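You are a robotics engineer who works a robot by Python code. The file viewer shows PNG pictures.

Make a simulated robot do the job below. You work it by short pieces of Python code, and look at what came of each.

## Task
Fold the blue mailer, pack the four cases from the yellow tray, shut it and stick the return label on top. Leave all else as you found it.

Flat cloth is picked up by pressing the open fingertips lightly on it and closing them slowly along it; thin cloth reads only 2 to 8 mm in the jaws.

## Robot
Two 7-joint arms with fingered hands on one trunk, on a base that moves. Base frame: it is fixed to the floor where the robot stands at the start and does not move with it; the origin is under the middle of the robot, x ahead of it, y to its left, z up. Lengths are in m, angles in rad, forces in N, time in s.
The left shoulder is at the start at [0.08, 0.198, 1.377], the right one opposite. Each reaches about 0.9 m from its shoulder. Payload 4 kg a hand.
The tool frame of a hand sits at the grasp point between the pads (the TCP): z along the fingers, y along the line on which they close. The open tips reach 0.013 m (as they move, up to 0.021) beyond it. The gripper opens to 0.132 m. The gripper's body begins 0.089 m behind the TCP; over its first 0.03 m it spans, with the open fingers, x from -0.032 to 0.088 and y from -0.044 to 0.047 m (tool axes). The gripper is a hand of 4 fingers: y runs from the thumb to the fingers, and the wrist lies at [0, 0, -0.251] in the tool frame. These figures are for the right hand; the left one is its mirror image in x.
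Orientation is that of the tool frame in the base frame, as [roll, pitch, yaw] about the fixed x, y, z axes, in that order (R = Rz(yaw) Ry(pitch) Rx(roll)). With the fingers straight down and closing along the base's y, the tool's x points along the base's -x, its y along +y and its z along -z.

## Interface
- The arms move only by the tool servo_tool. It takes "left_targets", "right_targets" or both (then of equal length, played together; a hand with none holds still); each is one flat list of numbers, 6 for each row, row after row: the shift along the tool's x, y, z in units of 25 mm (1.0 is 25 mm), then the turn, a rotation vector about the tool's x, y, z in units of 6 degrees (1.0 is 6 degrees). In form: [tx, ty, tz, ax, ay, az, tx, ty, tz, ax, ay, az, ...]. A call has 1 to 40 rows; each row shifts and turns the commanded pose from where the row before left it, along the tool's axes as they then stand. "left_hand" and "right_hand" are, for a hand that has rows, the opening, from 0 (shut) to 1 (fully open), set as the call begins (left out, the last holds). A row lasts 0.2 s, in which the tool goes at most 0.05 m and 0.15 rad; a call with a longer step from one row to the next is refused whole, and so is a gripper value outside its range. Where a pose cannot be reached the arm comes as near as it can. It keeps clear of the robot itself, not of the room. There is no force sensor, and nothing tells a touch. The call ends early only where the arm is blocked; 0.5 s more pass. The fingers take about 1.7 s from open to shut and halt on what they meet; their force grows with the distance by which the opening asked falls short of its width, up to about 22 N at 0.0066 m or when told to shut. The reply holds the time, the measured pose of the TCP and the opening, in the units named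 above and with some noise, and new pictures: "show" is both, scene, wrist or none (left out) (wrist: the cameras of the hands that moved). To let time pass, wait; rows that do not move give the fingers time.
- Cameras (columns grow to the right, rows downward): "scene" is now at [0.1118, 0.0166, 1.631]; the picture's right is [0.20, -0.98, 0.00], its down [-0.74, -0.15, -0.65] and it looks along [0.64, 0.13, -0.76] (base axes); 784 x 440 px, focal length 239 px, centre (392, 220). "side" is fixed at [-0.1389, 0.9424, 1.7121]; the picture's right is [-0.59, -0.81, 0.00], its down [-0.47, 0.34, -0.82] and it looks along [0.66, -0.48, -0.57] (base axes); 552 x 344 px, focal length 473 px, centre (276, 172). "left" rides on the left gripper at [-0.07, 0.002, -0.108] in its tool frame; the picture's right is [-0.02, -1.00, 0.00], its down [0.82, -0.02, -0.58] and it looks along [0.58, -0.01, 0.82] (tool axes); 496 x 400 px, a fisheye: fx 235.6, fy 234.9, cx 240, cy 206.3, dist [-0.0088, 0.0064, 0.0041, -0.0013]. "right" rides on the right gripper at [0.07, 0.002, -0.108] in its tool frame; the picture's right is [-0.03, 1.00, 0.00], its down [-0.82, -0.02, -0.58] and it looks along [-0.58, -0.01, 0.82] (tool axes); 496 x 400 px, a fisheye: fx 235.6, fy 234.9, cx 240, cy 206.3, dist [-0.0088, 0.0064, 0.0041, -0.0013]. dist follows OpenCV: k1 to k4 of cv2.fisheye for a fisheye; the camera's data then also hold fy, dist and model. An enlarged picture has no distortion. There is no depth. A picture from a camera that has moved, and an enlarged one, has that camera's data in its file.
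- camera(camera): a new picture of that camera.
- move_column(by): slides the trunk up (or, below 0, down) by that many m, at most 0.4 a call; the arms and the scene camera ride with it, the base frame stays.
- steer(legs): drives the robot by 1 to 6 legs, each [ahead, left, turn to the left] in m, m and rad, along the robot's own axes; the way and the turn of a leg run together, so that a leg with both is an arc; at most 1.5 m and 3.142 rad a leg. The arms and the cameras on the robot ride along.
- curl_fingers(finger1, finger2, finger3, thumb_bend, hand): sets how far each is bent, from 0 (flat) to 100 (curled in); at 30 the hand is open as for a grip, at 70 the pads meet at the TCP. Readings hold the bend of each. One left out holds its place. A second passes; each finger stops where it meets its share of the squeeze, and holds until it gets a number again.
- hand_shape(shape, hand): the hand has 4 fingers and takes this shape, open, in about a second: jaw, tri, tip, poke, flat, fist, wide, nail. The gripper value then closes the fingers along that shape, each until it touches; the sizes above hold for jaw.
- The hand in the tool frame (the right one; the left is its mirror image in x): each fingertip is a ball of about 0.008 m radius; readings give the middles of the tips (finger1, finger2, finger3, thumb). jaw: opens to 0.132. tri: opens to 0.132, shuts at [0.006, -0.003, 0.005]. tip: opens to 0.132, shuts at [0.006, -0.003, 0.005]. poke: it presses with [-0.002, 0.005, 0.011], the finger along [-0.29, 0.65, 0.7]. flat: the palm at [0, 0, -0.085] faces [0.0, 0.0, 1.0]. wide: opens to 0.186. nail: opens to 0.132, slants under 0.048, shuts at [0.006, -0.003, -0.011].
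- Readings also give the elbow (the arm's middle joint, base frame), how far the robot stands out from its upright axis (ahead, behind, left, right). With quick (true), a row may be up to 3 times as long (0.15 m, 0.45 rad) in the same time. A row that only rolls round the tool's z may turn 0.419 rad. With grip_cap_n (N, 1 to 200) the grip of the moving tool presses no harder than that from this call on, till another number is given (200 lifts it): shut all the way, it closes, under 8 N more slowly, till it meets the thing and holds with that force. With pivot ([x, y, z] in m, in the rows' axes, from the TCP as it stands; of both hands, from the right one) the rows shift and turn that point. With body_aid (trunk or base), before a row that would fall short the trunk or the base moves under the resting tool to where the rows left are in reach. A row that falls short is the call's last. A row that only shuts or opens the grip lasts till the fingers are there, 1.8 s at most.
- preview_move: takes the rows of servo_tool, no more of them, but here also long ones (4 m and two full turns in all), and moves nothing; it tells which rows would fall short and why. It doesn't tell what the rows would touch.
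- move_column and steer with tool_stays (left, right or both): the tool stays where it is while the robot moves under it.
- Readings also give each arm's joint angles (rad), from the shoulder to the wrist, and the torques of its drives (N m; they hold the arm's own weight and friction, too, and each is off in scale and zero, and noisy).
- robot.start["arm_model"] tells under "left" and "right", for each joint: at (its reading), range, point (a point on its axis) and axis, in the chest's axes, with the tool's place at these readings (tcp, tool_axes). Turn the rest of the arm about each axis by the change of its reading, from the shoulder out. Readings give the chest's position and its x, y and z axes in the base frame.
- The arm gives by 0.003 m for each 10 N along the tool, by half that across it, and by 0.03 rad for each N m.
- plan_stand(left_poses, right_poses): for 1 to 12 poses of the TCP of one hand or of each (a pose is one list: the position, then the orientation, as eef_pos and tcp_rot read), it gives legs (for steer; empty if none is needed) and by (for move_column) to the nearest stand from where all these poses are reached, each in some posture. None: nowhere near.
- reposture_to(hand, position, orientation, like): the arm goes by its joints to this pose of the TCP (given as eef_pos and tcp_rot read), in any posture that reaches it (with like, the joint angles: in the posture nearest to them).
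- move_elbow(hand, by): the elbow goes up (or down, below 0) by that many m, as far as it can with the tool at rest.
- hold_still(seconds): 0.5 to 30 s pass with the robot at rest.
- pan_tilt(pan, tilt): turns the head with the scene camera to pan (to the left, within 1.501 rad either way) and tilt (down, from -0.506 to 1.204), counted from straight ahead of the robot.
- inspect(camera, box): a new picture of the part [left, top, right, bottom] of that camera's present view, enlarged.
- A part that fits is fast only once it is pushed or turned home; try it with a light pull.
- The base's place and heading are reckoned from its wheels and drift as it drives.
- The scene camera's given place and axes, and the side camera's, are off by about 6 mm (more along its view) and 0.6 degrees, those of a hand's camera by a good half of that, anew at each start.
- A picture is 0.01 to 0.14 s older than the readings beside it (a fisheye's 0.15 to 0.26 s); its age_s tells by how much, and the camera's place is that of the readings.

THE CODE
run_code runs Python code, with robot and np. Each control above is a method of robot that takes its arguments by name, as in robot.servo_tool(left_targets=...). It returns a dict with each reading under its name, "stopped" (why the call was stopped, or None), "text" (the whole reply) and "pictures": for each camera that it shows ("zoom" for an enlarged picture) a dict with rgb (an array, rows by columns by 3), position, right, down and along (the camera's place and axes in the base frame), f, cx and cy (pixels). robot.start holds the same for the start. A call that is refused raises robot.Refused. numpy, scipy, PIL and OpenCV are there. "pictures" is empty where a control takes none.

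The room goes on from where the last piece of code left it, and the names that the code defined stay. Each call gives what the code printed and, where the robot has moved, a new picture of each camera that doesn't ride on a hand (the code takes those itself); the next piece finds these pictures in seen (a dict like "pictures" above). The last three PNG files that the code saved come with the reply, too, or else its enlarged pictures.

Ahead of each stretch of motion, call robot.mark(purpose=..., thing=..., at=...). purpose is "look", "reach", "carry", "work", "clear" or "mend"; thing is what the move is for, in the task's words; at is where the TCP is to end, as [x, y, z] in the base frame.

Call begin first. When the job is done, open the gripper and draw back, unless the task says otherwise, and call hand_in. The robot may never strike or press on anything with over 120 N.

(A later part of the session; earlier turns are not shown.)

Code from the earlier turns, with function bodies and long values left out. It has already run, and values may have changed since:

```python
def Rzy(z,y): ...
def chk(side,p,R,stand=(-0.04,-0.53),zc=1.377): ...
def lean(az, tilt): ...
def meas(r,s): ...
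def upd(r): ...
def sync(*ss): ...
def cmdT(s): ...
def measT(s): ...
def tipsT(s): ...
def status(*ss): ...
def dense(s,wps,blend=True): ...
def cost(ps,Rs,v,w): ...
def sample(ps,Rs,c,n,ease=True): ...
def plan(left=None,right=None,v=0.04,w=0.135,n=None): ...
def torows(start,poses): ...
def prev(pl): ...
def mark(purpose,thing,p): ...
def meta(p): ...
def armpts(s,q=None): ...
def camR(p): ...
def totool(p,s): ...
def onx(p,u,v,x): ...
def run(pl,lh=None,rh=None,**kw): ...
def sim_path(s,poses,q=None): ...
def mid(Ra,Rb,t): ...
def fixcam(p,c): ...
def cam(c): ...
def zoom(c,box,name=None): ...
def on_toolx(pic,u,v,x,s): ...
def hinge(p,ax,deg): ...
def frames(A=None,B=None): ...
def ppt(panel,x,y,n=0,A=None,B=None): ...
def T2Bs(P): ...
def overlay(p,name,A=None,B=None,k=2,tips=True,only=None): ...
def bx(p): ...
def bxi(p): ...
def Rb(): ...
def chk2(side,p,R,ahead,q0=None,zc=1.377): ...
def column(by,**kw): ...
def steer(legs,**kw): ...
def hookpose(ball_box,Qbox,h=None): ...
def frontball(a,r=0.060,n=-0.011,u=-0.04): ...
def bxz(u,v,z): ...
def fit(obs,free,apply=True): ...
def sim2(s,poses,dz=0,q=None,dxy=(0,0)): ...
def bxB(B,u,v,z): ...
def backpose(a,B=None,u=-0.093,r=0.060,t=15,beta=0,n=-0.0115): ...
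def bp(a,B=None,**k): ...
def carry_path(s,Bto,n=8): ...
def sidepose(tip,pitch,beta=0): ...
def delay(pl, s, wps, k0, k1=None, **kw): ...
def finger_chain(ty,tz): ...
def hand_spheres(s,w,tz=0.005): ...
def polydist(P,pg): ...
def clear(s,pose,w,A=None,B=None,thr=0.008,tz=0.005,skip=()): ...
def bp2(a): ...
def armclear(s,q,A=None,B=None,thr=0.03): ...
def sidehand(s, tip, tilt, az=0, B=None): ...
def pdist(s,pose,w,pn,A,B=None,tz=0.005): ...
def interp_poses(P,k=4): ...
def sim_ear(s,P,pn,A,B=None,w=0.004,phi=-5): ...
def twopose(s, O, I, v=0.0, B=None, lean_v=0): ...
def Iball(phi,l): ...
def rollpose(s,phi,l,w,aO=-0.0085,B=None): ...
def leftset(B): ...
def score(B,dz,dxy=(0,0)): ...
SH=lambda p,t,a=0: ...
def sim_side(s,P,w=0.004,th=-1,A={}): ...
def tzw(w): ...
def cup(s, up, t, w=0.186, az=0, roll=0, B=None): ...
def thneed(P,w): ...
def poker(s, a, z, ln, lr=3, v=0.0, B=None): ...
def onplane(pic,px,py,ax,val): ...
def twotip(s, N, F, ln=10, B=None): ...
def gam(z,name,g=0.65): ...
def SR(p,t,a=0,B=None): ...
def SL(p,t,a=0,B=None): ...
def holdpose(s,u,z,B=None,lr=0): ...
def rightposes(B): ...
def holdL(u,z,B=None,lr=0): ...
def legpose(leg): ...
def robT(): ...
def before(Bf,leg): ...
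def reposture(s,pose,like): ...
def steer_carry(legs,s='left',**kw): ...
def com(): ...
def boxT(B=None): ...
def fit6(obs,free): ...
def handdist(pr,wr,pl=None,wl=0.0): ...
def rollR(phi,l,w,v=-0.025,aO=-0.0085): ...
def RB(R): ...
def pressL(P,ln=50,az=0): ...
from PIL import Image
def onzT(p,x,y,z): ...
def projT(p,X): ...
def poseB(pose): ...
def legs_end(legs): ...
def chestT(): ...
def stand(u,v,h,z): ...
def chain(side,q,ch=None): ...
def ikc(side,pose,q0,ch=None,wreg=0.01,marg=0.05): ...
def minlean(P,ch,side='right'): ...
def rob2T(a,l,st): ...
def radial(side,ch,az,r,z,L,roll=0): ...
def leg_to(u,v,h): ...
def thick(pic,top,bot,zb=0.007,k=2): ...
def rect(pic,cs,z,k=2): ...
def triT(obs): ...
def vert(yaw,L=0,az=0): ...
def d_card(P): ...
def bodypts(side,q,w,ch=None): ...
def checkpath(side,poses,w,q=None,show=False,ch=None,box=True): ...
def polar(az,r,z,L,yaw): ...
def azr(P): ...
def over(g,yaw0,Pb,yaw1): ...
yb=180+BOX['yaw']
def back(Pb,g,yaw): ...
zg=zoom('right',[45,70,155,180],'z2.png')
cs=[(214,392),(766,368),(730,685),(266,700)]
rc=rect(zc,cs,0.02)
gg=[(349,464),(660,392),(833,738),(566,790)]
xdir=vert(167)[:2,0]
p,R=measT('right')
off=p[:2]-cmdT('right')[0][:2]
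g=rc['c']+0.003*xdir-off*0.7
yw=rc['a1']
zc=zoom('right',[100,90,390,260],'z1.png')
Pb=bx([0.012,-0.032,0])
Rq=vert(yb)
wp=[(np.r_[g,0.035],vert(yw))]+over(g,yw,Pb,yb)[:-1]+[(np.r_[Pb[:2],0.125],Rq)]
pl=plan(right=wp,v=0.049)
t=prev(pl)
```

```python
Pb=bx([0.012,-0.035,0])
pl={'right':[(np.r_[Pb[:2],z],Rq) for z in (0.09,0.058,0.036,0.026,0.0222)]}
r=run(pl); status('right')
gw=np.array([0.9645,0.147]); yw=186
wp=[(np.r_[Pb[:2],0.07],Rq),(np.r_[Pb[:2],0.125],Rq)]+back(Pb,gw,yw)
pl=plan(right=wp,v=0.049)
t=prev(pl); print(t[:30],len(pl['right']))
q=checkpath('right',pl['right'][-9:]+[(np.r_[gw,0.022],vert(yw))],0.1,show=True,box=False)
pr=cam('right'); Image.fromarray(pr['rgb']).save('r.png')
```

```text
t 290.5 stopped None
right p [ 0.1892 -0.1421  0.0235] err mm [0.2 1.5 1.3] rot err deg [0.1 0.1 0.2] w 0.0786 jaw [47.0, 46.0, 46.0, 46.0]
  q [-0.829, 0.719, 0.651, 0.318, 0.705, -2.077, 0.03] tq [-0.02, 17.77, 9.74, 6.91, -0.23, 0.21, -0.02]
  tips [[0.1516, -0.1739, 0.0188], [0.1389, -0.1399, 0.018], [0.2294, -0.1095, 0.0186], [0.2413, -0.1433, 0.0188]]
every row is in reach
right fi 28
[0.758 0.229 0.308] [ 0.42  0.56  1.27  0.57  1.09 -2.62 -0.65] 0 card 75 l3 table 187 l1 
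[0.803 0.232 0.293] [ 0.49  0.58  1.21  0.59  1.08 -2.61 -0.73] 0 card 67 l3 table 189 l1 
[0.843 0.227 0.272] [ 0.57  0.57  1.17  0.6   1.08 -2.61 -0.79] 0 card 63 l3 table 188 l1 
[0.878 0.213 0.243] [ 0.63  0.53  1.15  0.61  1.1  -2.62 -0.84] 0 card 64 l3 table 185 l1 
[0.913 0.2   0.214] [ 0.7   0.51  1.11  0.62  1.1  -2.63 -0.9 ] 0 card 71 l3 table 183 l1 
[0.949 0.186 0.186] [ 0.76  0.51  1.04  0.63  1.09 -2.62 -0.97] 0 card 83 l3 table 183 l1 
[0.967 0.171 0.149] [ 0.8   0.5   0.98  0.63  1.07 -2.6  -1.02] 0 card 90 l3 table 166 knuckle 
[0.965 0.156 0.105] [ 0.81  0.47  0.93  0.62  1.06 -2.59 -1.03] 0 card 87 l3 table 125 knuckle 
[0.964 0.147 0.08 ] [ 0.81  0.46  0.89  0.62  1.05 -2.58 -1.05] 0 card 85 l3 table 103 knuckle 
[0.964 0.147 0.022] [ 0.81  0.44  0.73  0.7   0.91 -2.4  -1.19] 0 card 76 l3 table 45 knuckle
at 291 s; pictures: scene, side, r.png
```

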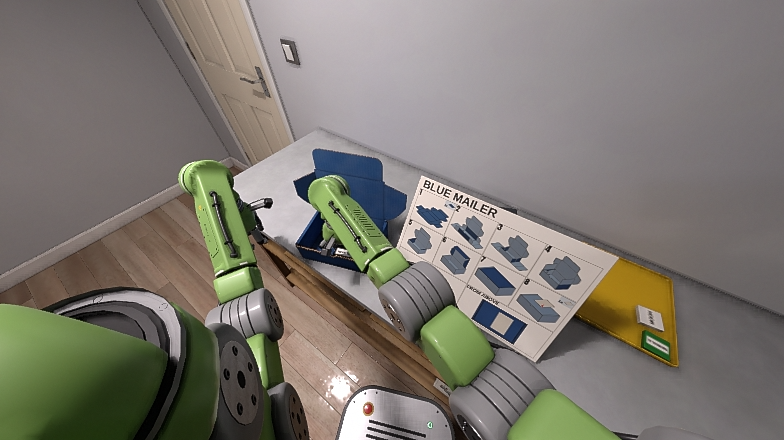

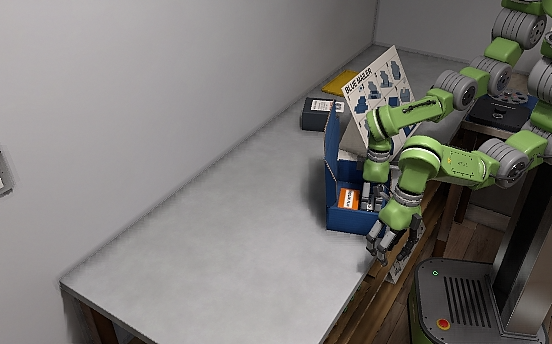

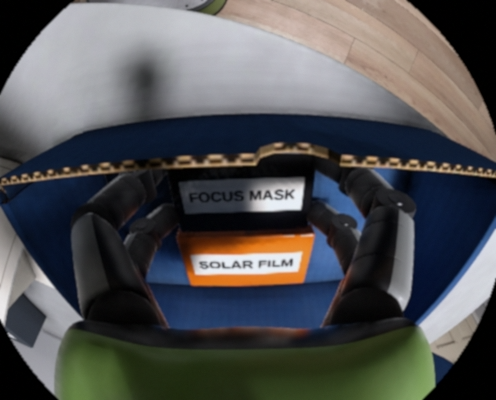

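```python
pz=cmdT('right'); pz=(pz[0]+[0,0,0.001],pz[1])
mark('clear','black case (FOCUS MASK)',np.r_[Pb[:2],0.07])
r=run({'right':[pz,pz,(np.r_[Pb[:2],0.045],Rq),(np.r_[Pb[:2],0.08],Rq)]},rh=0.73)
mark('reach','white case (MOON)',np.r_[gw,0.023])
r=run(plan(right=wp[1:],v=0.049),rh=0.475); status('right')
x,y=projT(cam('right'),np.r_[gw,0.02])
zc=zoom('right',[x-70,max(0,y-95),x+70,y+45],'z1.png'); gam(zc,'z1.png',0.7)
zs=zoom('scene',[285,180,425,290],'z3.png')
```

```text
t 298.3 stopped None
right p [0.9662 0.1465 0.0778] err mm [ 1.7 -0.5 -2.2] rot err deg [ 0.2  0.1 -0. ] w 0.0616 jaw [51.0, 51.0, 51.0, 51.0]
  q [0.813, 0.421, 0.997, 0.517, 0.988, -2.499, -1.114] tq [-0.77, 17.04, 12.06, 7.68, 0.0, -0.08, 0.03]
  tips [[0.929, 0.1242, 0.0731], [0.9262, 0.1609, 0.0724], [1.0034, 0.1683, 0.0717], [1.0066, 0.1328, 0.0724]]
at 298 s; pictures: scene, side, z1.png, z3.png
```

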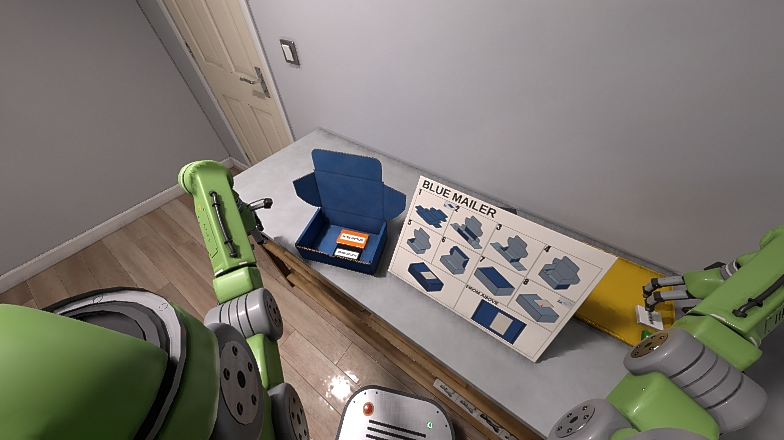

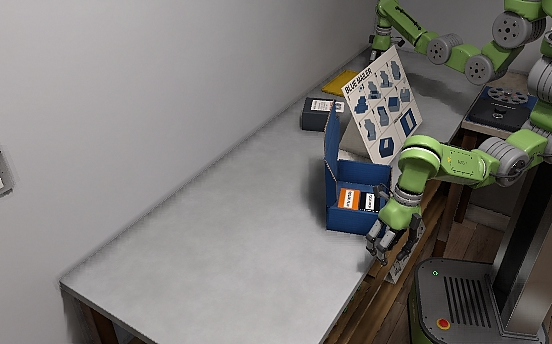

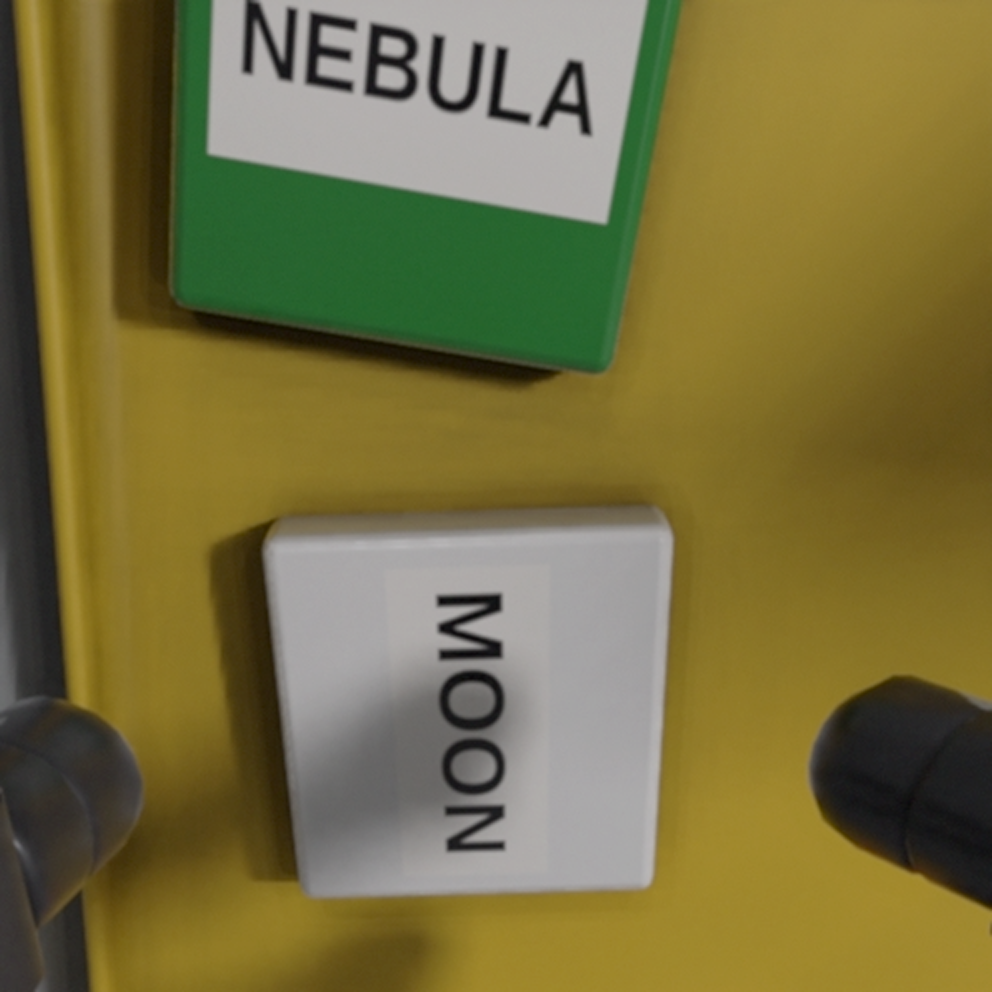

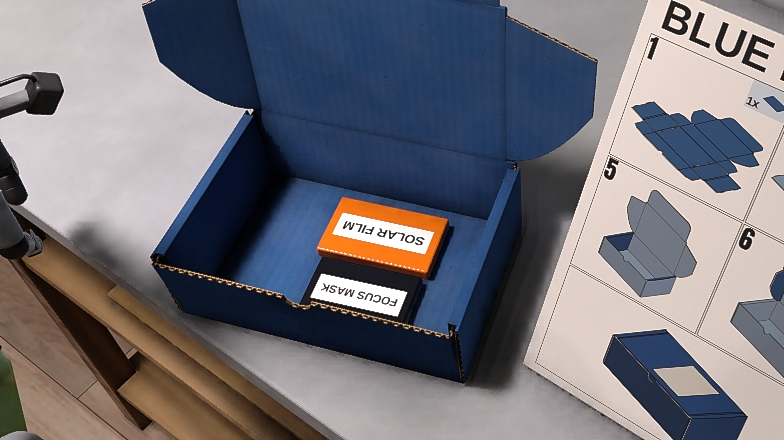

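```python
cs=[(263,546),(673,533),(652,888),(304,897)]
rc=rect(zc,cs,0.02); print(rc)
print('green back corners',[np.round(onzT(zc,x/2,y/2,0.0205),4) for x,y in [(172,302),(608,374)]],'rim',[np.round(onzT(zc,x/2,y/2,0.018),4) for x,y in [(45,100),(70,400),(96,700)]],'rim outer',[np.round(onzT(zc,x/2,y/2,0.018),4) for x,y in [(20,100),(47,400)]])
yw=180+rc['a1'] if rc['a1']<90 else rc['a1']
xdir=vert(yw)[:2,0]
p,R=measT('right'); off=p[:2]-cmdT('right')[0][:2]
g=rc['c']+0.001*xdir-off; print(g,yw)
pl={'right':[(np.r_[g,z],vert(yw)) for z in (0.056,0.037,0.027,0.0232)]}
r=run(pl); status('right')
```

```text
{'c': array([0.9667, 0.1471]), 'l1': np.float64(0.0501), 'a1': np.float64(6.0), 'l2': np.float64(0.0491), 'a2': np.float64(96.2)}
green back corners [array([1.0042, 0.0995, 0.0205]), array([0.9548, 0.1031, 0.0205])] rim [array([1.017 , 0.0821, 0.018 ]), array([1.017 , 0.1109, 0.018 ]), array([1.0169, 0.1475, 0.018 ])] rim outer [array([1.0196, 0.0823, 0.018 ]), array([1.0197, 0.1112, 0.018 ])]
[0.9651 0.1466] 186.0
t 299.6 stopped None
right p [0.9656 0.1468 0.0231] err mm [ 0.5  0.2 -0.1] rot err deg [ 0.3 -0.  -0. ] w 0.0614 jaw [51.0, 51.0, 51.0, 51.0]
  q [0.813, 0.391, 0.855, 0.607, 0.871, -2.34, -1.23] tq [-0.87, 14.96, 10.54, 6.87, -0.03, -0.02, 0.01]
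  tips [[0.9284, 0.1246, 0.0183], [0.9256, 0.1613, 0.0177], [1.0023, 0.1695, 0.0177], [1.006, 0.1332, 0.0177]]
at 300 s; pictures: scene, side
```

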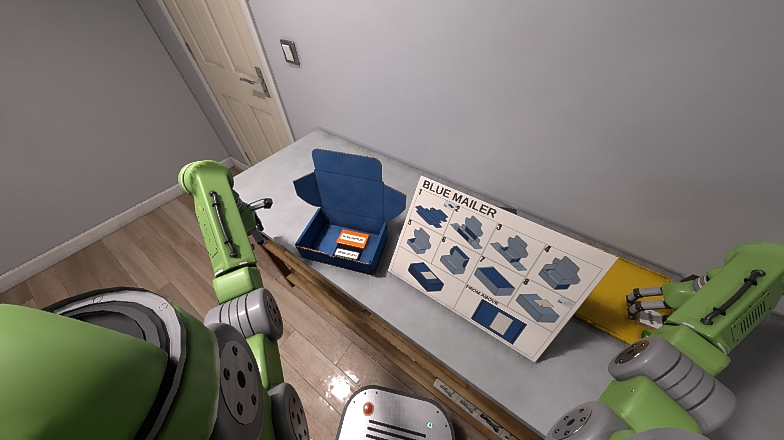

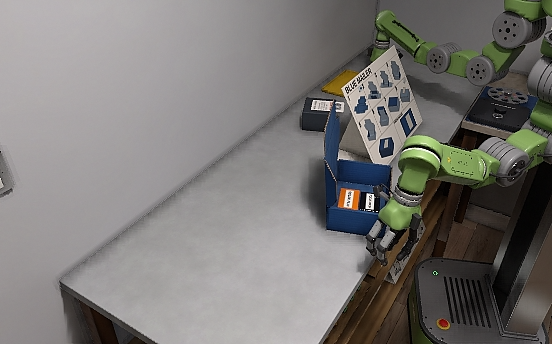

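```python
r=run({'right':[(np.r_[g,0.0238],vert(yw))]*4},rh=0.0,grip_cap_n=12)
status('right')
zc=zoom('right',[130,20,360,250],'z1.png'); gam(zc,'z1.png',0.6)
```

```text
t 301.2 stopped None
right p [0.9652 0.1464 0.0226] err mm [ 0.1 -0.2 -1.2] rot err deg [ 0.2  0.1 -0. ] w 0.045 jaw [56.0, 57.0, 57.0, 57.0]
  q [0.813, 0.389, 0.859, 0.604, 0.874, -2.344, -1.227] tq [-0.29, 16.57, 11.21, 7.37, -0.04, -0.01, 0.0]
  tips [[0.9358, 0.1252, 0.0178], [0.9334, 0.1614, 0.018], [0.9931, 0.1671, 0.0176], [0.9957, 0.1311, 0.0172]]
at 301 s; pictures: scene, side, z1.png
```

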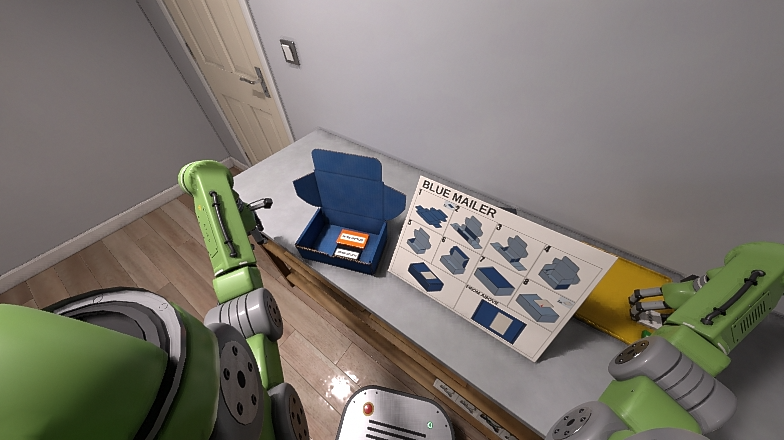

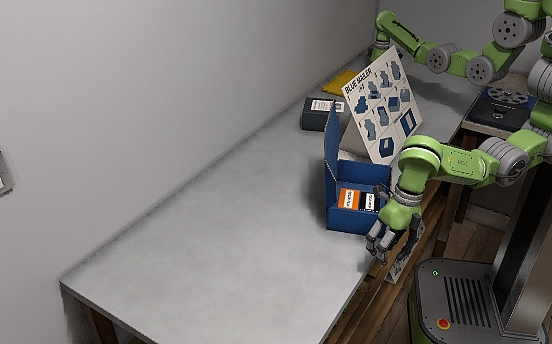

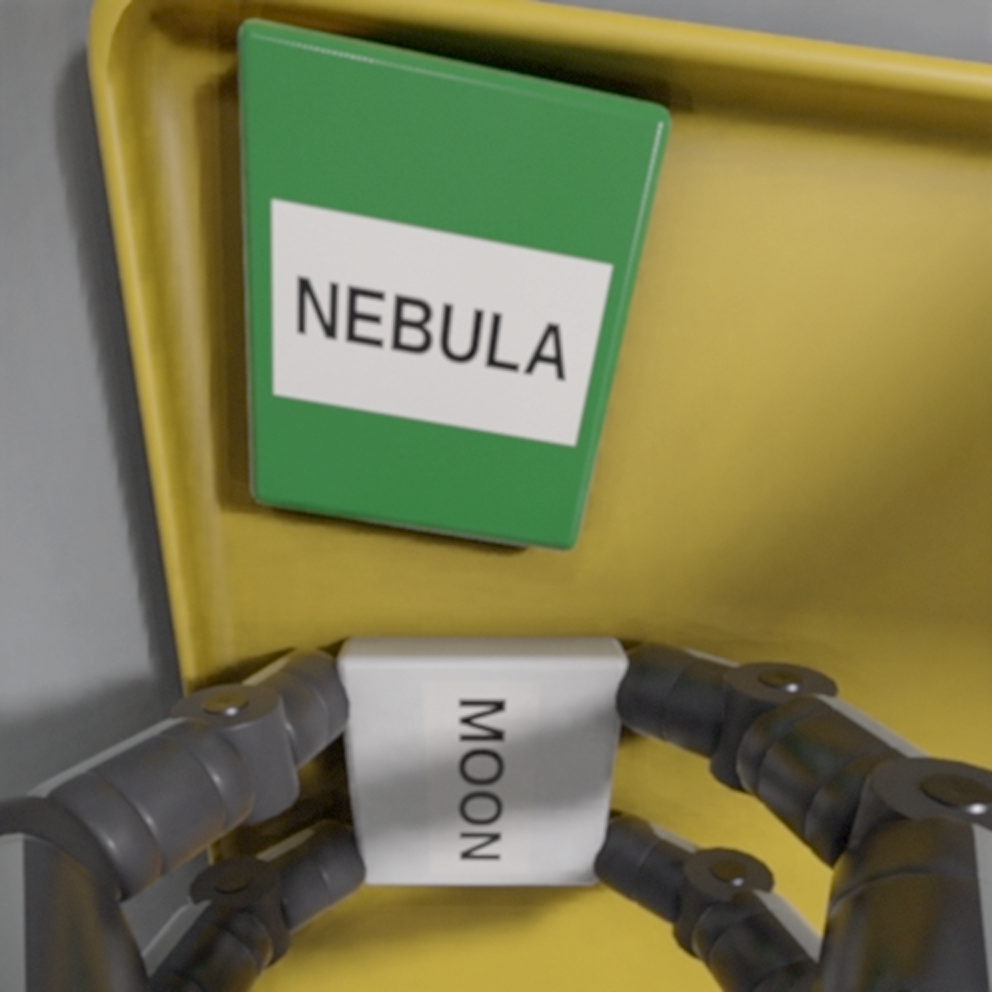

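```python
gg=[(240,27),(668,115),(575,550),(252,500)]
GR=rect(zc,gg,0.0205); print(GR,[np.round(onzT(zc,x/2,y/2,0.0205),4) for x,y in gg])
print('rim',[np.round(onzT(zc,x/2,y/2,0.018),4) for x,y in [(112,100),(150,400),(183,620),(400,20),(800,68)]])
Pb=bx([0.012,0.031,0]); Rq=vert(yb,2,yb-90)
mark('carry','white case (MOON)',np.r_[Pb[:2],0.035])
wp=over(g,yw,Pb,yb)[:-1]+[(np.r_[bx([0.012,0.018,0])[:2],0.125],Rq),(np.r_[bx([0.012,0.029,0])[:2],0.075],Rq)]
pl=plan(right=wp,v=0.049)
pl['right']=[(np.r_[g,0.031],vert(yw))]+pl['right']+[(np.r_[Pb[:2],z],Rq) for z in (0.052,0.042,0.037)]
t=prev(pl); print(t[:30],len(pl['right']))
for P in pl['right'][-7:]: print(clear('right',P,0.065,thr=0.015))
if t.startswith('every'):
    r=run(pl); status('right')
    pr=cam('right'); Image.fromarray(pr['rgb']).save('r.png')
    zs=zoom('side',[320,160,400,240],'z3.png')
```

```text
{'c': array([0.9773, 0.077 ]), 'l1': np.float64(0.049), 'a1': np.float64(176.2), 'l2': np.float64(0.0484), 'a2': np.float64(86.2)} [array([0.9999, 0.0513, 0.0205]), array([0.9514, 0.0545, 0.0205]), array([0.9542, 0.1029, 0.0205]), array([1.0035, 0.0995, 0.0205])]
rim [array([1.0161, 0.0577, 0.018 ]), array([1.0172, 0.0879, 0.018 ]), array([1.0176, 0.1196, 0.018 ]), array([0.9826, 0.0488, 0.018 ]), array([0.9368, 0.0491, 0.018 ])]
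every row is in reach
right fi 32
{}
{}
{}
{}
{'lid': ('block', 14)}
{'lid': ('block', 12)}
{'lid': ('block', 12)}
t 308.7 stopped None
right p [ 0.1681 -0.0793  0.0354] err mm [-0.1  1.6 -1.6] rot err deg [ 0.1 -0.  -0.3] w 0.0449 jaw [56.0, 57.0, 57.0, 57.0]
  q [-0.759, 1.075, 0.264, 0.264, 0.59, -1.913, -0.122] tq [-0.3, 22.18, 11.77, 7.92, -0.09, 0.12, -0.05]
  tips [[0.1437, -0.1061, 0.0299], [0.1338, -0.0712, 0.0313], [0.191, -0.0532, 0.031], [0.2011, -0.0877, 0.0295]]
at 309 s; pictures: scene, side, r.png, z3.png
```

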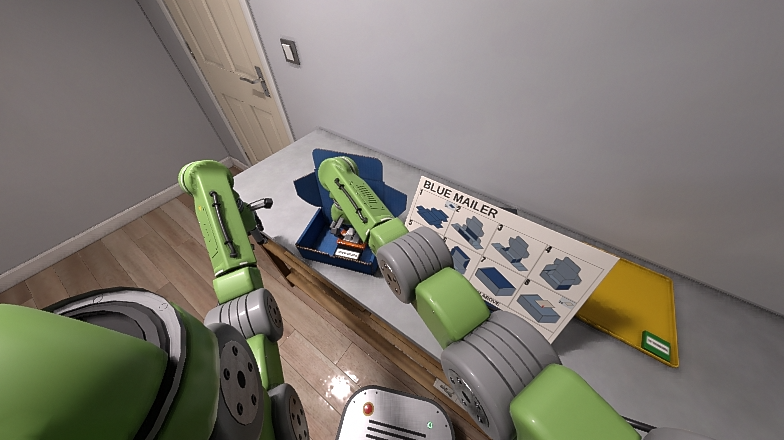

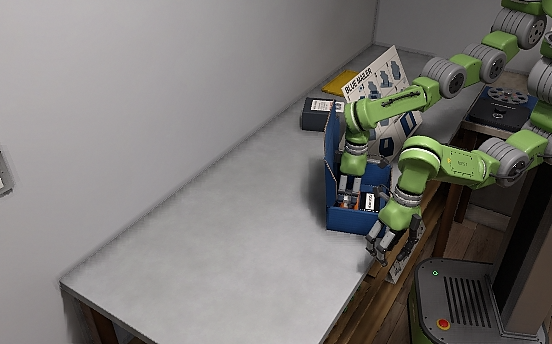

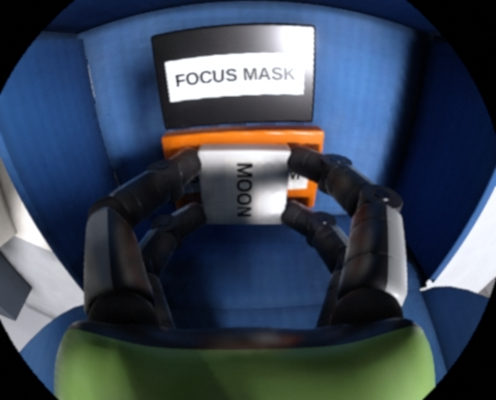

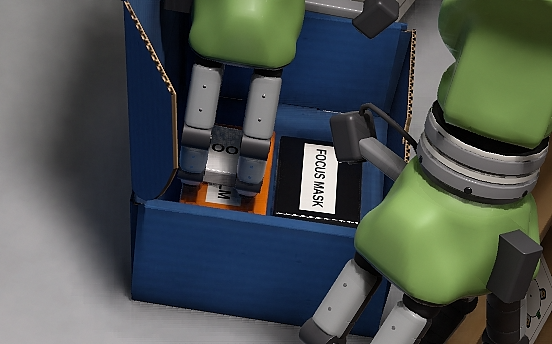

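```python
r=run({'right':[(np.r_[Pb[:2],0.035],Rq)]})
pz=cmdT('right')
gg_=np.array([0.968,0.0785]); yg=177
wp=[(np.r_[bx([0.012,0.029,0])[:2],0.075],Rq),(np.r_[bx([0.012,0.018,0])[:2],0.125],Rq)]+back(Pb,gg_,yg)
wp[-1]=(np.r_[gg_,0.065],vert(yg))
pl=plan(right=wp,v=0.049); pl['right']=[pz,pz]+pl['right']
t=prev(pl); print(t[:60],len(pl['right']))
q=checkpath('right',pl['right'][-7:]+[(np.r_[gg_,0.022],vert(yg))],0.064,show=True,box=False)
if t.startswith('every'):
    mark('reach','green case (NEBULA)',np.r_[gg_,0.023])
    r=run(pl,rh=0.485); status('right')
    x,y=projT(cam('right'),np.r_[gg_,0.02])
    zc=zoom('right',[x-85,max(0,y-70),x+70,y+70],'z1.png'); gam(zc,'z1.png',0.7)
    zs=zoom('scene',[285,180,425,290],'z3.png')
```

```text
every row is in reach
right fingertips at the last pose, as  31
[0.882 0.2   0.245] [ 0.65  0.45  1.26  0.58  1.11 -2.63 -0.7 ] 0 card 73 l3 table 179 l1 
[0.917 0.179 0.22 ] [ 0.72  0.4   1.27  0.59  1.13 -2.65 -0.75] 0 card 83 l3 table 176 l1 
[0.952 0.158 0.195] [ 0.79  0.36  1.25  0.61  1.13 -2.66 -0.81] 0 card 97 l3 table 173 l1 
[0.987 0.137 0.17 ] [ 0.86  0.34  1.2   0.63  1.12 -2.67 -0.87] 0 card 113 l3 table 172 l1 
[0.98  0.114 0.129] [ 0.86  0.23  1.22  0.66  1.13 -2.67 -0.87] 0 card 109 l3 table 148 knuckle 
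[0.972 0.091 0.088] [ 0.87  0.14  1.21  0.68  1.13 -2.67 -0.88] 0 card 104 l3 table 109 knuckle 
[0.968 0.078 0.065] [ 0.88  0.1   1.2   0.7   1.12 -2.66 -0.89] 0 card 101 l3 table 88 knuckle 
[0.968 0.078 0.022] [ 0.88  0.09  1.05  0.8   1.01 -2.53 -1.  ] 0 card 92 l3 table 45 knuckle 
t 316.9 stopped None
right p [0.9721 0.079  0.0653] err mm [4.1 0.5 0.3] rot err deg [ 0.3 -0.1 -0.1] w 0.0641 jaw [51.0, 51.0, 51.0, 50.0]
  q [0.881, 0.068, 1.292, 0.606, 1.037, -2.562, -0.974] tq [-0.67, 14.62, 11.78, 7.47, 0.01, -0.07, 0.05]
  tips [[0.9308, 0.0628, 0.0598], [0.9341, 0.0988, 0.0608], [1.0127, 0.0957, 0.0605], [1.01, 0.0587, 0.0608]]
at 317 s; pictures: scene, side, z1.png, z3.png
```

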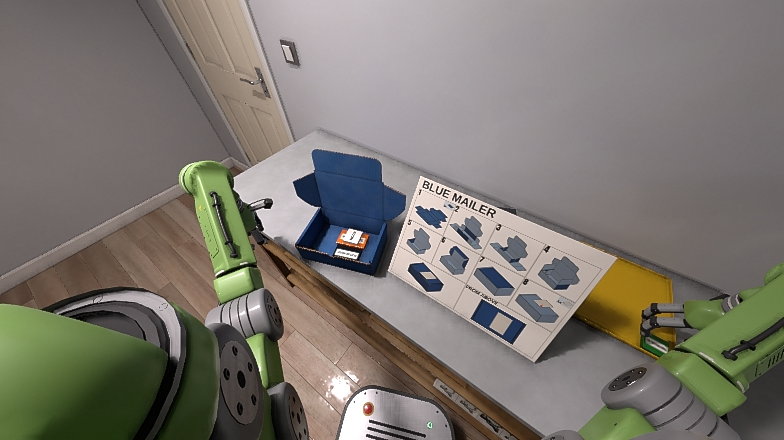

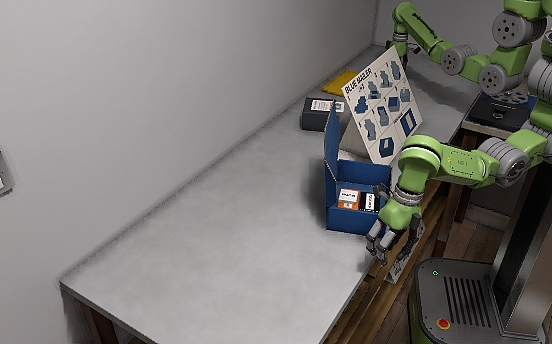

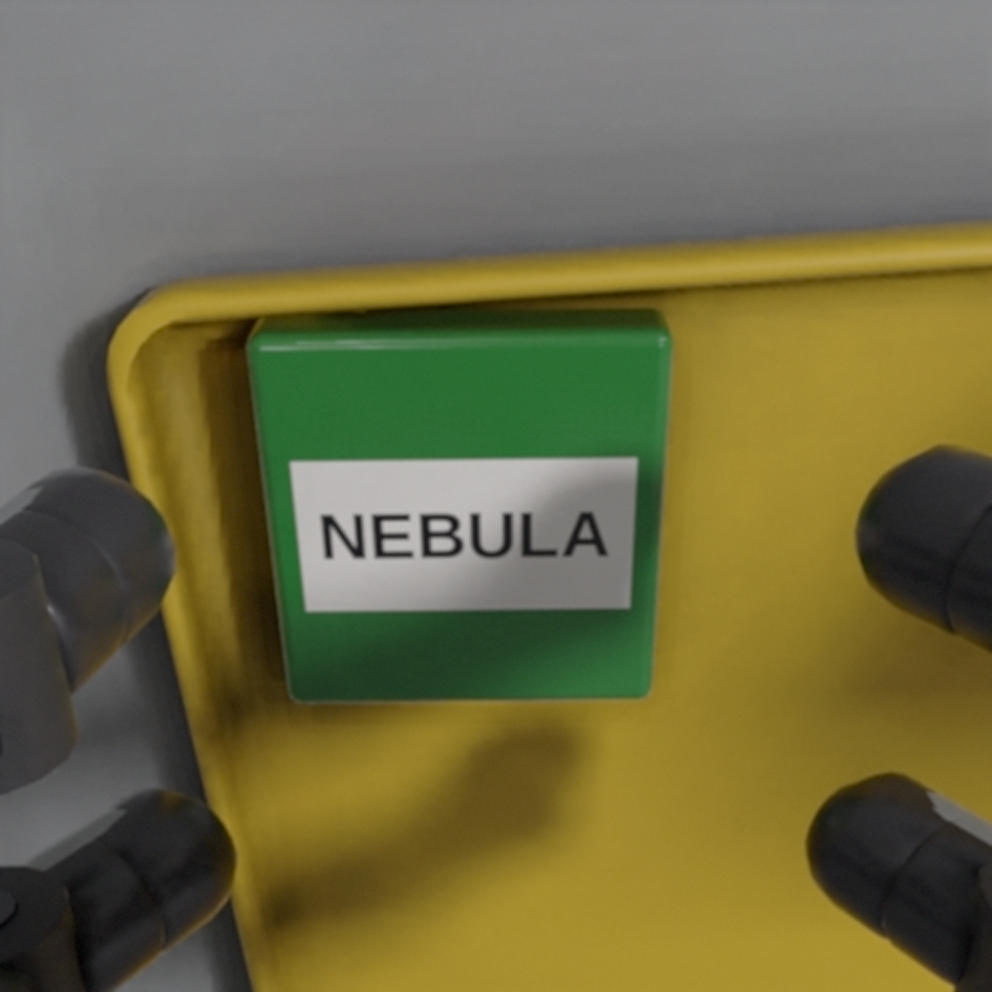

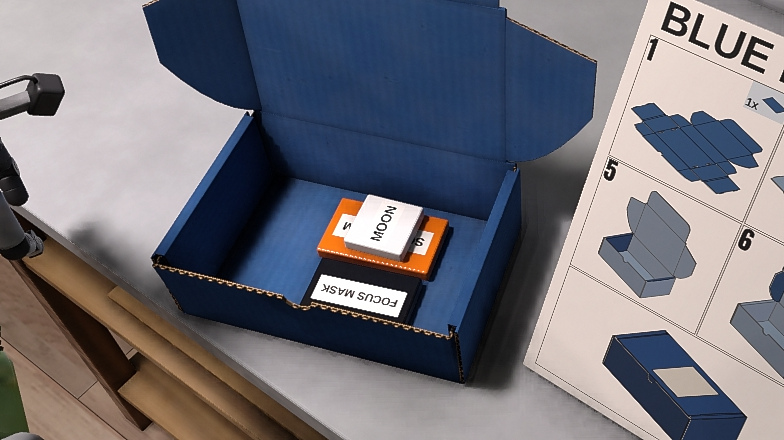

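```python
gg=[(248,347),(672,343),(650,698),(292,701)]
GR=rect(zc,gg,0.0205); print(GR,[np.round(onzT(zc,x/2,y/2,0.0205),4) for x,y in gg])
print('rim',[np.round(onzT(zc,x/2,y/2,0.018),4) for x,y in [(135,420),(200,690)]])
yg=176.5
pl={'right':[(np.array([0.9668,0.0775,z]),vert(yg)) for z in (0.045,0.033,0.029)]}
r=run(pl); status('right')
zc=zoom('right',[110,100,340,260],'z1.png'); gam(zc,'z1.png',0.6)
```

```text
{'c': array([0.9778, 0.0771]), 'l1': np.float64(0.049), 'a1': np.float64(175.9), 'l2': np.float64(0.0477), 'a2': np.float64(86.1)} [array([1.0007, 0.0515, 0.0205]), array([0.9517, 0.0551, 0.0205]), array([0.955 , 0.1026, 0.0205]), array([1.0038, 0.0991, 0.0205])]
rim [array([1.0166, 0.0598, 0.018 ]), array([1.0168, 0.0978, 0.018 ])]
t 318.5 stopped None
right p [0.9676 0.0776 0.0281] err mm [ 0.8  0.1 -0.9] rot err deg [ 0.   0.  -0.1] w 0.0642 jaw [51.0, 51.0, 50.0, 50.0]
  q [0.874, 0.042, 1.192, 0.677, 0.955, -2.459, -1.04] tq [-0.55, 13.7, 11.8, 8.1, -0.18, 0.0, 0.05]
  tips [[0.9261, 0.0617, 0.0228], [0.9298, 0.0977, 0.0236], [1.0086, 0.0924, 0.0211], [1.0052, 0.0569, 0.0236]]
at 319 s; pictures: scene, side, z1.png
```

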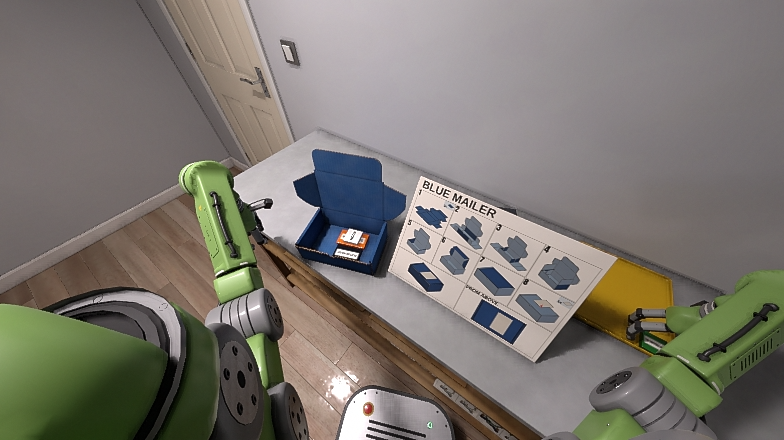

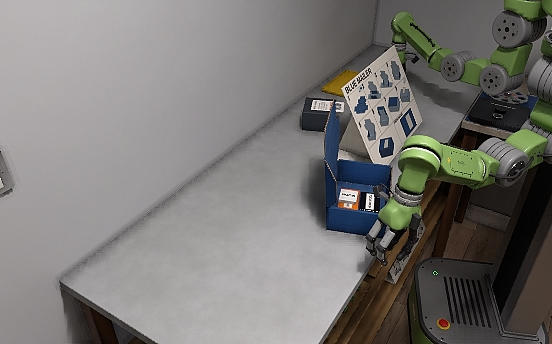

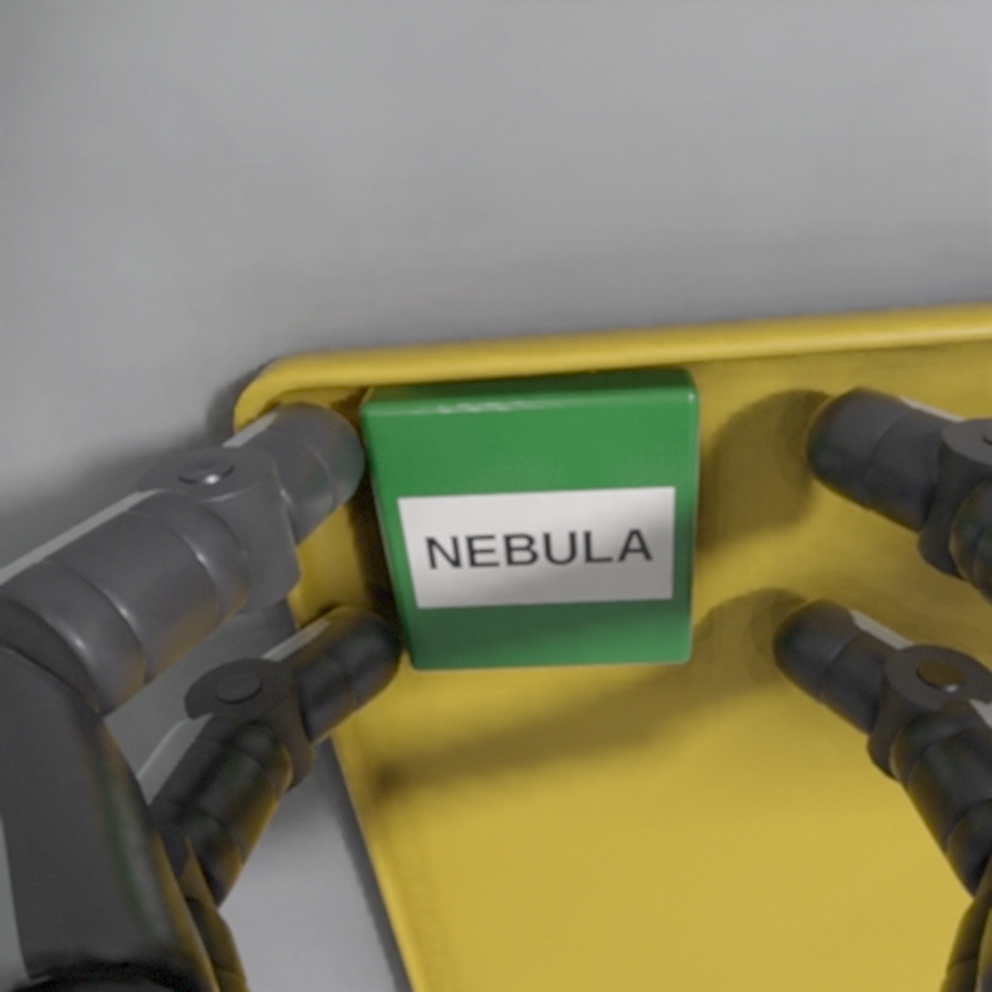

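```python
pl={'right':[(np.array([u_,0.0778,z]),vert(yg)) for u_,z in ((0.963,0.029),(0.9605,0.029),(0.962,0.0262),(0.9625,0.0238))]}
r=run(pl); status('right')
g=np.array([0.9625,0.0778])
r=run({'right':[(np.r_[g,0.0238],vert(yg))]*4},rh=0.0,grip_cap_n=12)
status('right')
zc=zoom('right',[110,100,340,260],'z1.png'); gam(zc,'z1.png',0.6)
```

```text
t 319.9 stopped None
right p [0.963  0.0779 0.0238] err mm [0.5 0.1 0. ] rot err deg [ 0.   0.1 -0.1] w 0.0642 jaw [51.0, 51.0, 50.0, 50.0]
  q [0.867, 0.033, 1.187, 0.686, 0.946, -2.445, -1.042] tq [-0.49, 13.1, 10.18, 6.86, -0.12, -0.04, -0.05]
  tips [[0.9214, 0.062, 0.0186], [0.9251, 0.098, 0.0194], [1.0037, 0.0927, 0.0187], [1.0006, 0.0573, 0.0192]]
t 321.5 stopped None
right p [0.963  0.0777 0.0236] err mm [ 0.5 -0.1 -0.2] rot err deg [ 0.2  0.1 -0.2] w 0.0451 jaw [56.0, 57.0, 57.0, 57.0]
  q [0.869, 0.031, 1.187, 0.686, 0.949, -2.445, -1.044] tq [0.23, 12.59, 10.81, 7.31, -0.33, -0.17, -0.05]
  tips [[0.93, 0.0617, 0.0186], [0.9345, 0.0983, 0.0194], [0.9937, 0.0943, 0.018], [0.9906, 0.0581, 0.0184]]
at 322 s; pictures: scene, side, z1.png
```

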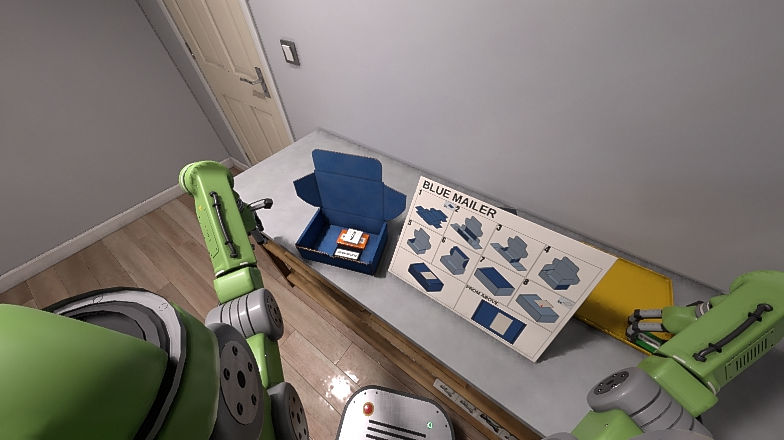

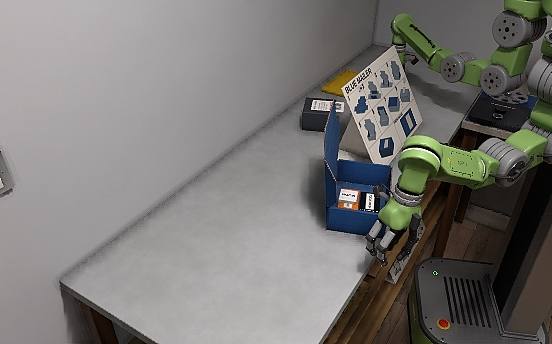

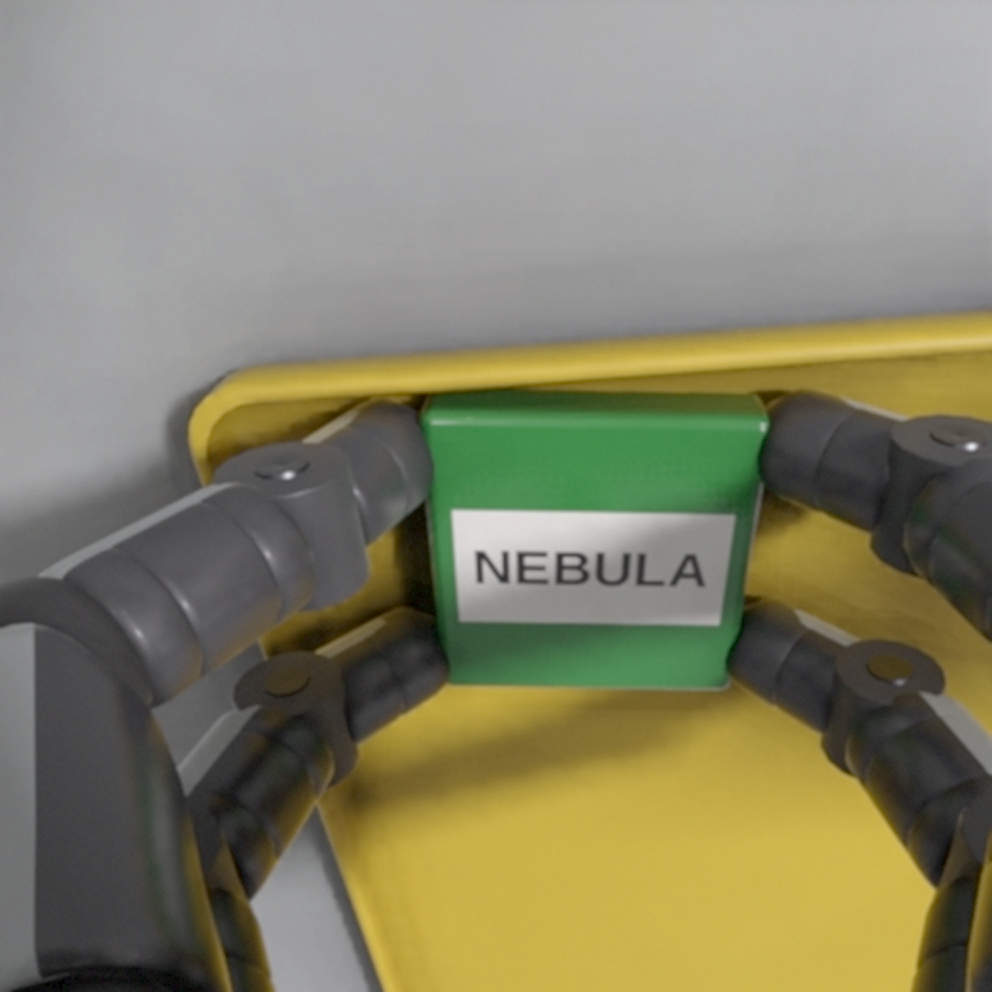

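```python
Pb=bx([0.012,-0.032,0]); Rq=vert(yb)
mark('carry','green case (NEBULA)',np.r_[Pb[:2],0.035])
wp=over(g+[0,0.003],yg,Pb,yb)[:-1]+[(np.r_[Pb[:2],0.125],Rq),(np.r_[Pb[:2],0.075],Rq)]
pl=plan(right=wp,v=0.049)
pl['right']=[(np.r_[g+[0,0.001],0.031],vert(yg))]+pl['right']+[(np.r_[Pb[:2],z],Rq) for z in (0.052,0.041,0.0355)]
t=prev(pl); print(t[:30],len(pl['right']))
q=checkpath('right',pl['right'][:10],0.05,box=False)
for P in pl['right'][-7:]: print(clear('right',P,0.065,thr=0.015))
if t.startswith('every'):
    r=run(pl); status('right')
    pr=cam('right'); Image.fromarray(pr['rgb']).save('r.png')
    zs=zoom('side',[320,160,400,240],'z3.png')
```

```text
every row is in reach
right fi 33
[0.962 0.079 0.031]  0 card 95 l3 table 54 knuckle 
[0.963 0.08  0.05 ]  0 card 98 l3 table 73 knuckle 
[0.968 0.098 0.092]  0 card 104 l3 table 113 knuckle 
[0.975 0.12  0.133]  0 card 109 l3 table 152 knuckle 
[0.978 0.141 0.173]  0 card 112 l3 table 171 l1 
[0.944 0.162 0.198]  0 card 97 l3 table 172 l1 
[0.91  0.183 0.223]  0 card 85 l3 table 175 l1 
[0.876 0.203 0.249]  0 card 77 l3 table 179 l1 
[0.842 0.224 0.274]  0 card 74 l3 table 185 l1 
[0.802 0.232 0.293]  0 card 77 l3 table 187 l1 
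{}
{}
{}
{}
{}
{}
{'base': ('cam+tip', 14)}
t 329.1 stopped None
right p [ 0.1878 -0.1398  0.0348] err mm [-0.2  1.  -0.7] rot err deg [ 0.3  0.1 -0. ] w 0.0452 jaw [56.0, 57.0, 57.0, 57.0]
  q [-0.827, 0.723, 0.71, 0.269, 0.709, -2.091, 0.04] tq [-0.05, 19.54, 12.01, 8.21, 0.03, -0.05, 0.02]
  tips [[0.1632, -0.1669, 0.0297], [0.1538, -0.1313, 0.0306], [0.2101, -0.1128, 0.0293], [0.2208, -0.1476, 0.0296]]
at 329 s; pictures: scene, side, r.png, z3.png
```

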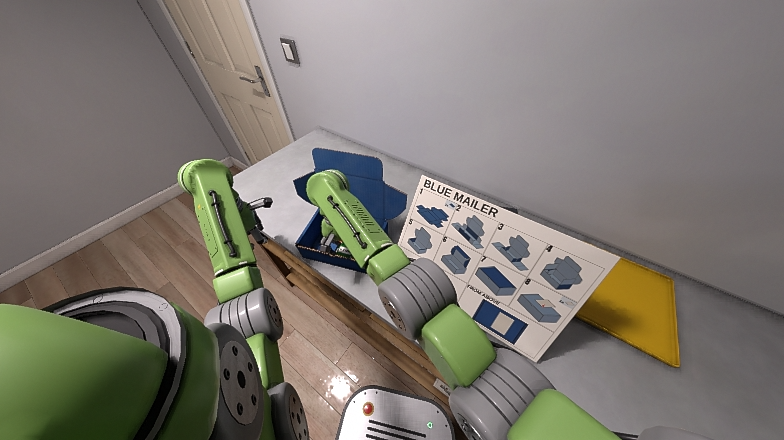

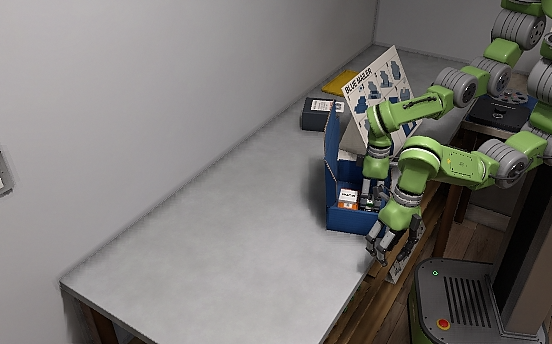

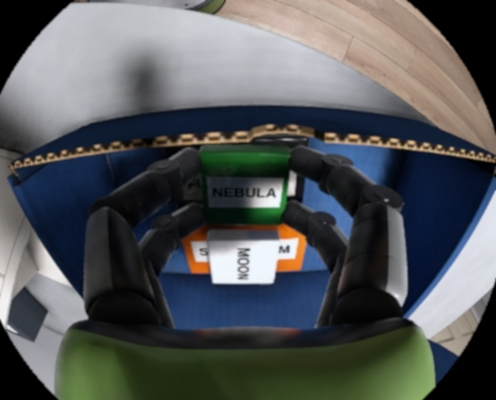

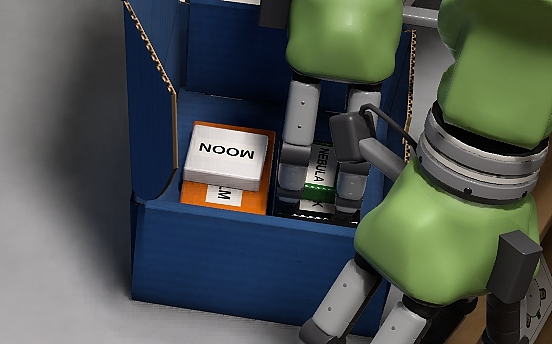

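```python
Rf=vert(yb-90)
Pf=bx([0.05,-0.078,0])
pz=(cmdT('right')[0]-[0,0,0.001],Rq)
w1=(np.r_[Pb[:2],0.075],Rq)
w2=(np.r_[bx([0.02,-0.045,0])[:2],0.112],vert(yb-15))
w3=(np.r_[bx([0.045,-0.074,0])[:2],0.115],vert(yb-75))
w4=(np.r_[Pf[:2],0.10],Rf)
pl=plan(right=[w1,w2,w3,w4],v=0.045,w=0.145)
print(prev(pl)[:30],len(pl['right']))
q=checkpath('right',pl['right']+[(np.r_[Pf[:2],z],Rf) for z in (0.08,0.06)],0.064,show=True)
```

```text
every row is in reach
right fi 13
[ 0.188 -0.141  0.059] [-0.83  0.74  0.76  0.23  0.75 -2.15  0.07] 0 card 101 knuckle table 82 knuckle {}
[ 0.192 -0.144  0.088] [-0.83  0.74  0.86  0.18  0.79 -2.22  0.21] 0 card 105 knuckle table 111 knuckle {}
[ 0.198 -0.149  0.108] [-0.83  0.71  0.97  0.11  0.81 -2.26  0.38] 0 card 111 tip table 131 knuckle {}
[ 0.203 -0.153  0.112] [-0.84  0.69  1.04  0.07  0.82 -2.26  0.52] 0 card 111 tip table 135 knuckle {}
[ 0.208 -0.155  0.113] [-0.84  0.66  1.09  0.05  0.82 -2.26  0.67] 0 card 112 tip table 136 knuckle {}
[ 0.212 -0.158  0.113] [-0.84  0.63  1.13  0.05  0.83 -2.28  0.82] 0 card 114 tip table 136 knuckle {}
[ 0.216 -0.161  0.114] [-0.84  0.6   1.17  0.05  0.83 -2.29  0.97] 0 card 117 tip table 137 knuckle {}
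[ 0.221 -0.163  0.114] [-0.84  0.57  1.2   0.05  0.84 -2.3   1.12] 0 card 121 tip table 137 knuckle {}
[ 0.225 -0.166  0.114] [-0.85  0.54  1.24  0.05  0.85 -2.31  1.27] 0 card 126 tip table 137 knuckle {}
[ 0.23  -0.168  0.115] [-0.85  0.51  1.28  0.05  0.86 -2.32  1.42] 0 card 127 tip table 138 knuckle {}
[ 0.234 -0.171  0.112] [-0.85  0.48  1.31  0.05  0.86 -2.32  1.56] 0 card 119 tip table 135 knuckle {}
[ 0.237 -0.172  0.104] [-0.85  0.45  1.33  0.05  0.84 -2.3   1.68] 0 card 109 tip table 127 knuckle {}
[ 0.239 -0.172  0.1  ] [-0.85  0.43  1.34  0.05  0.84 -2.29  1.75] 0 card 104 tip table 123 knuckle {}
[ 0.239 -0.172  0.08 ] [-0.85  0.4   1.31  0.09  0.81 -2.25  1.72] 0 card 99 tip table 103 knuckle {}
[ 0.239 -0.172  0.06 ] [-0.85  0.37  1.27  0.12  0.78 -2.2   1.69] 0 card 94 tip table 83 knuckle {}
at 329 s; pictures: scene, side
```

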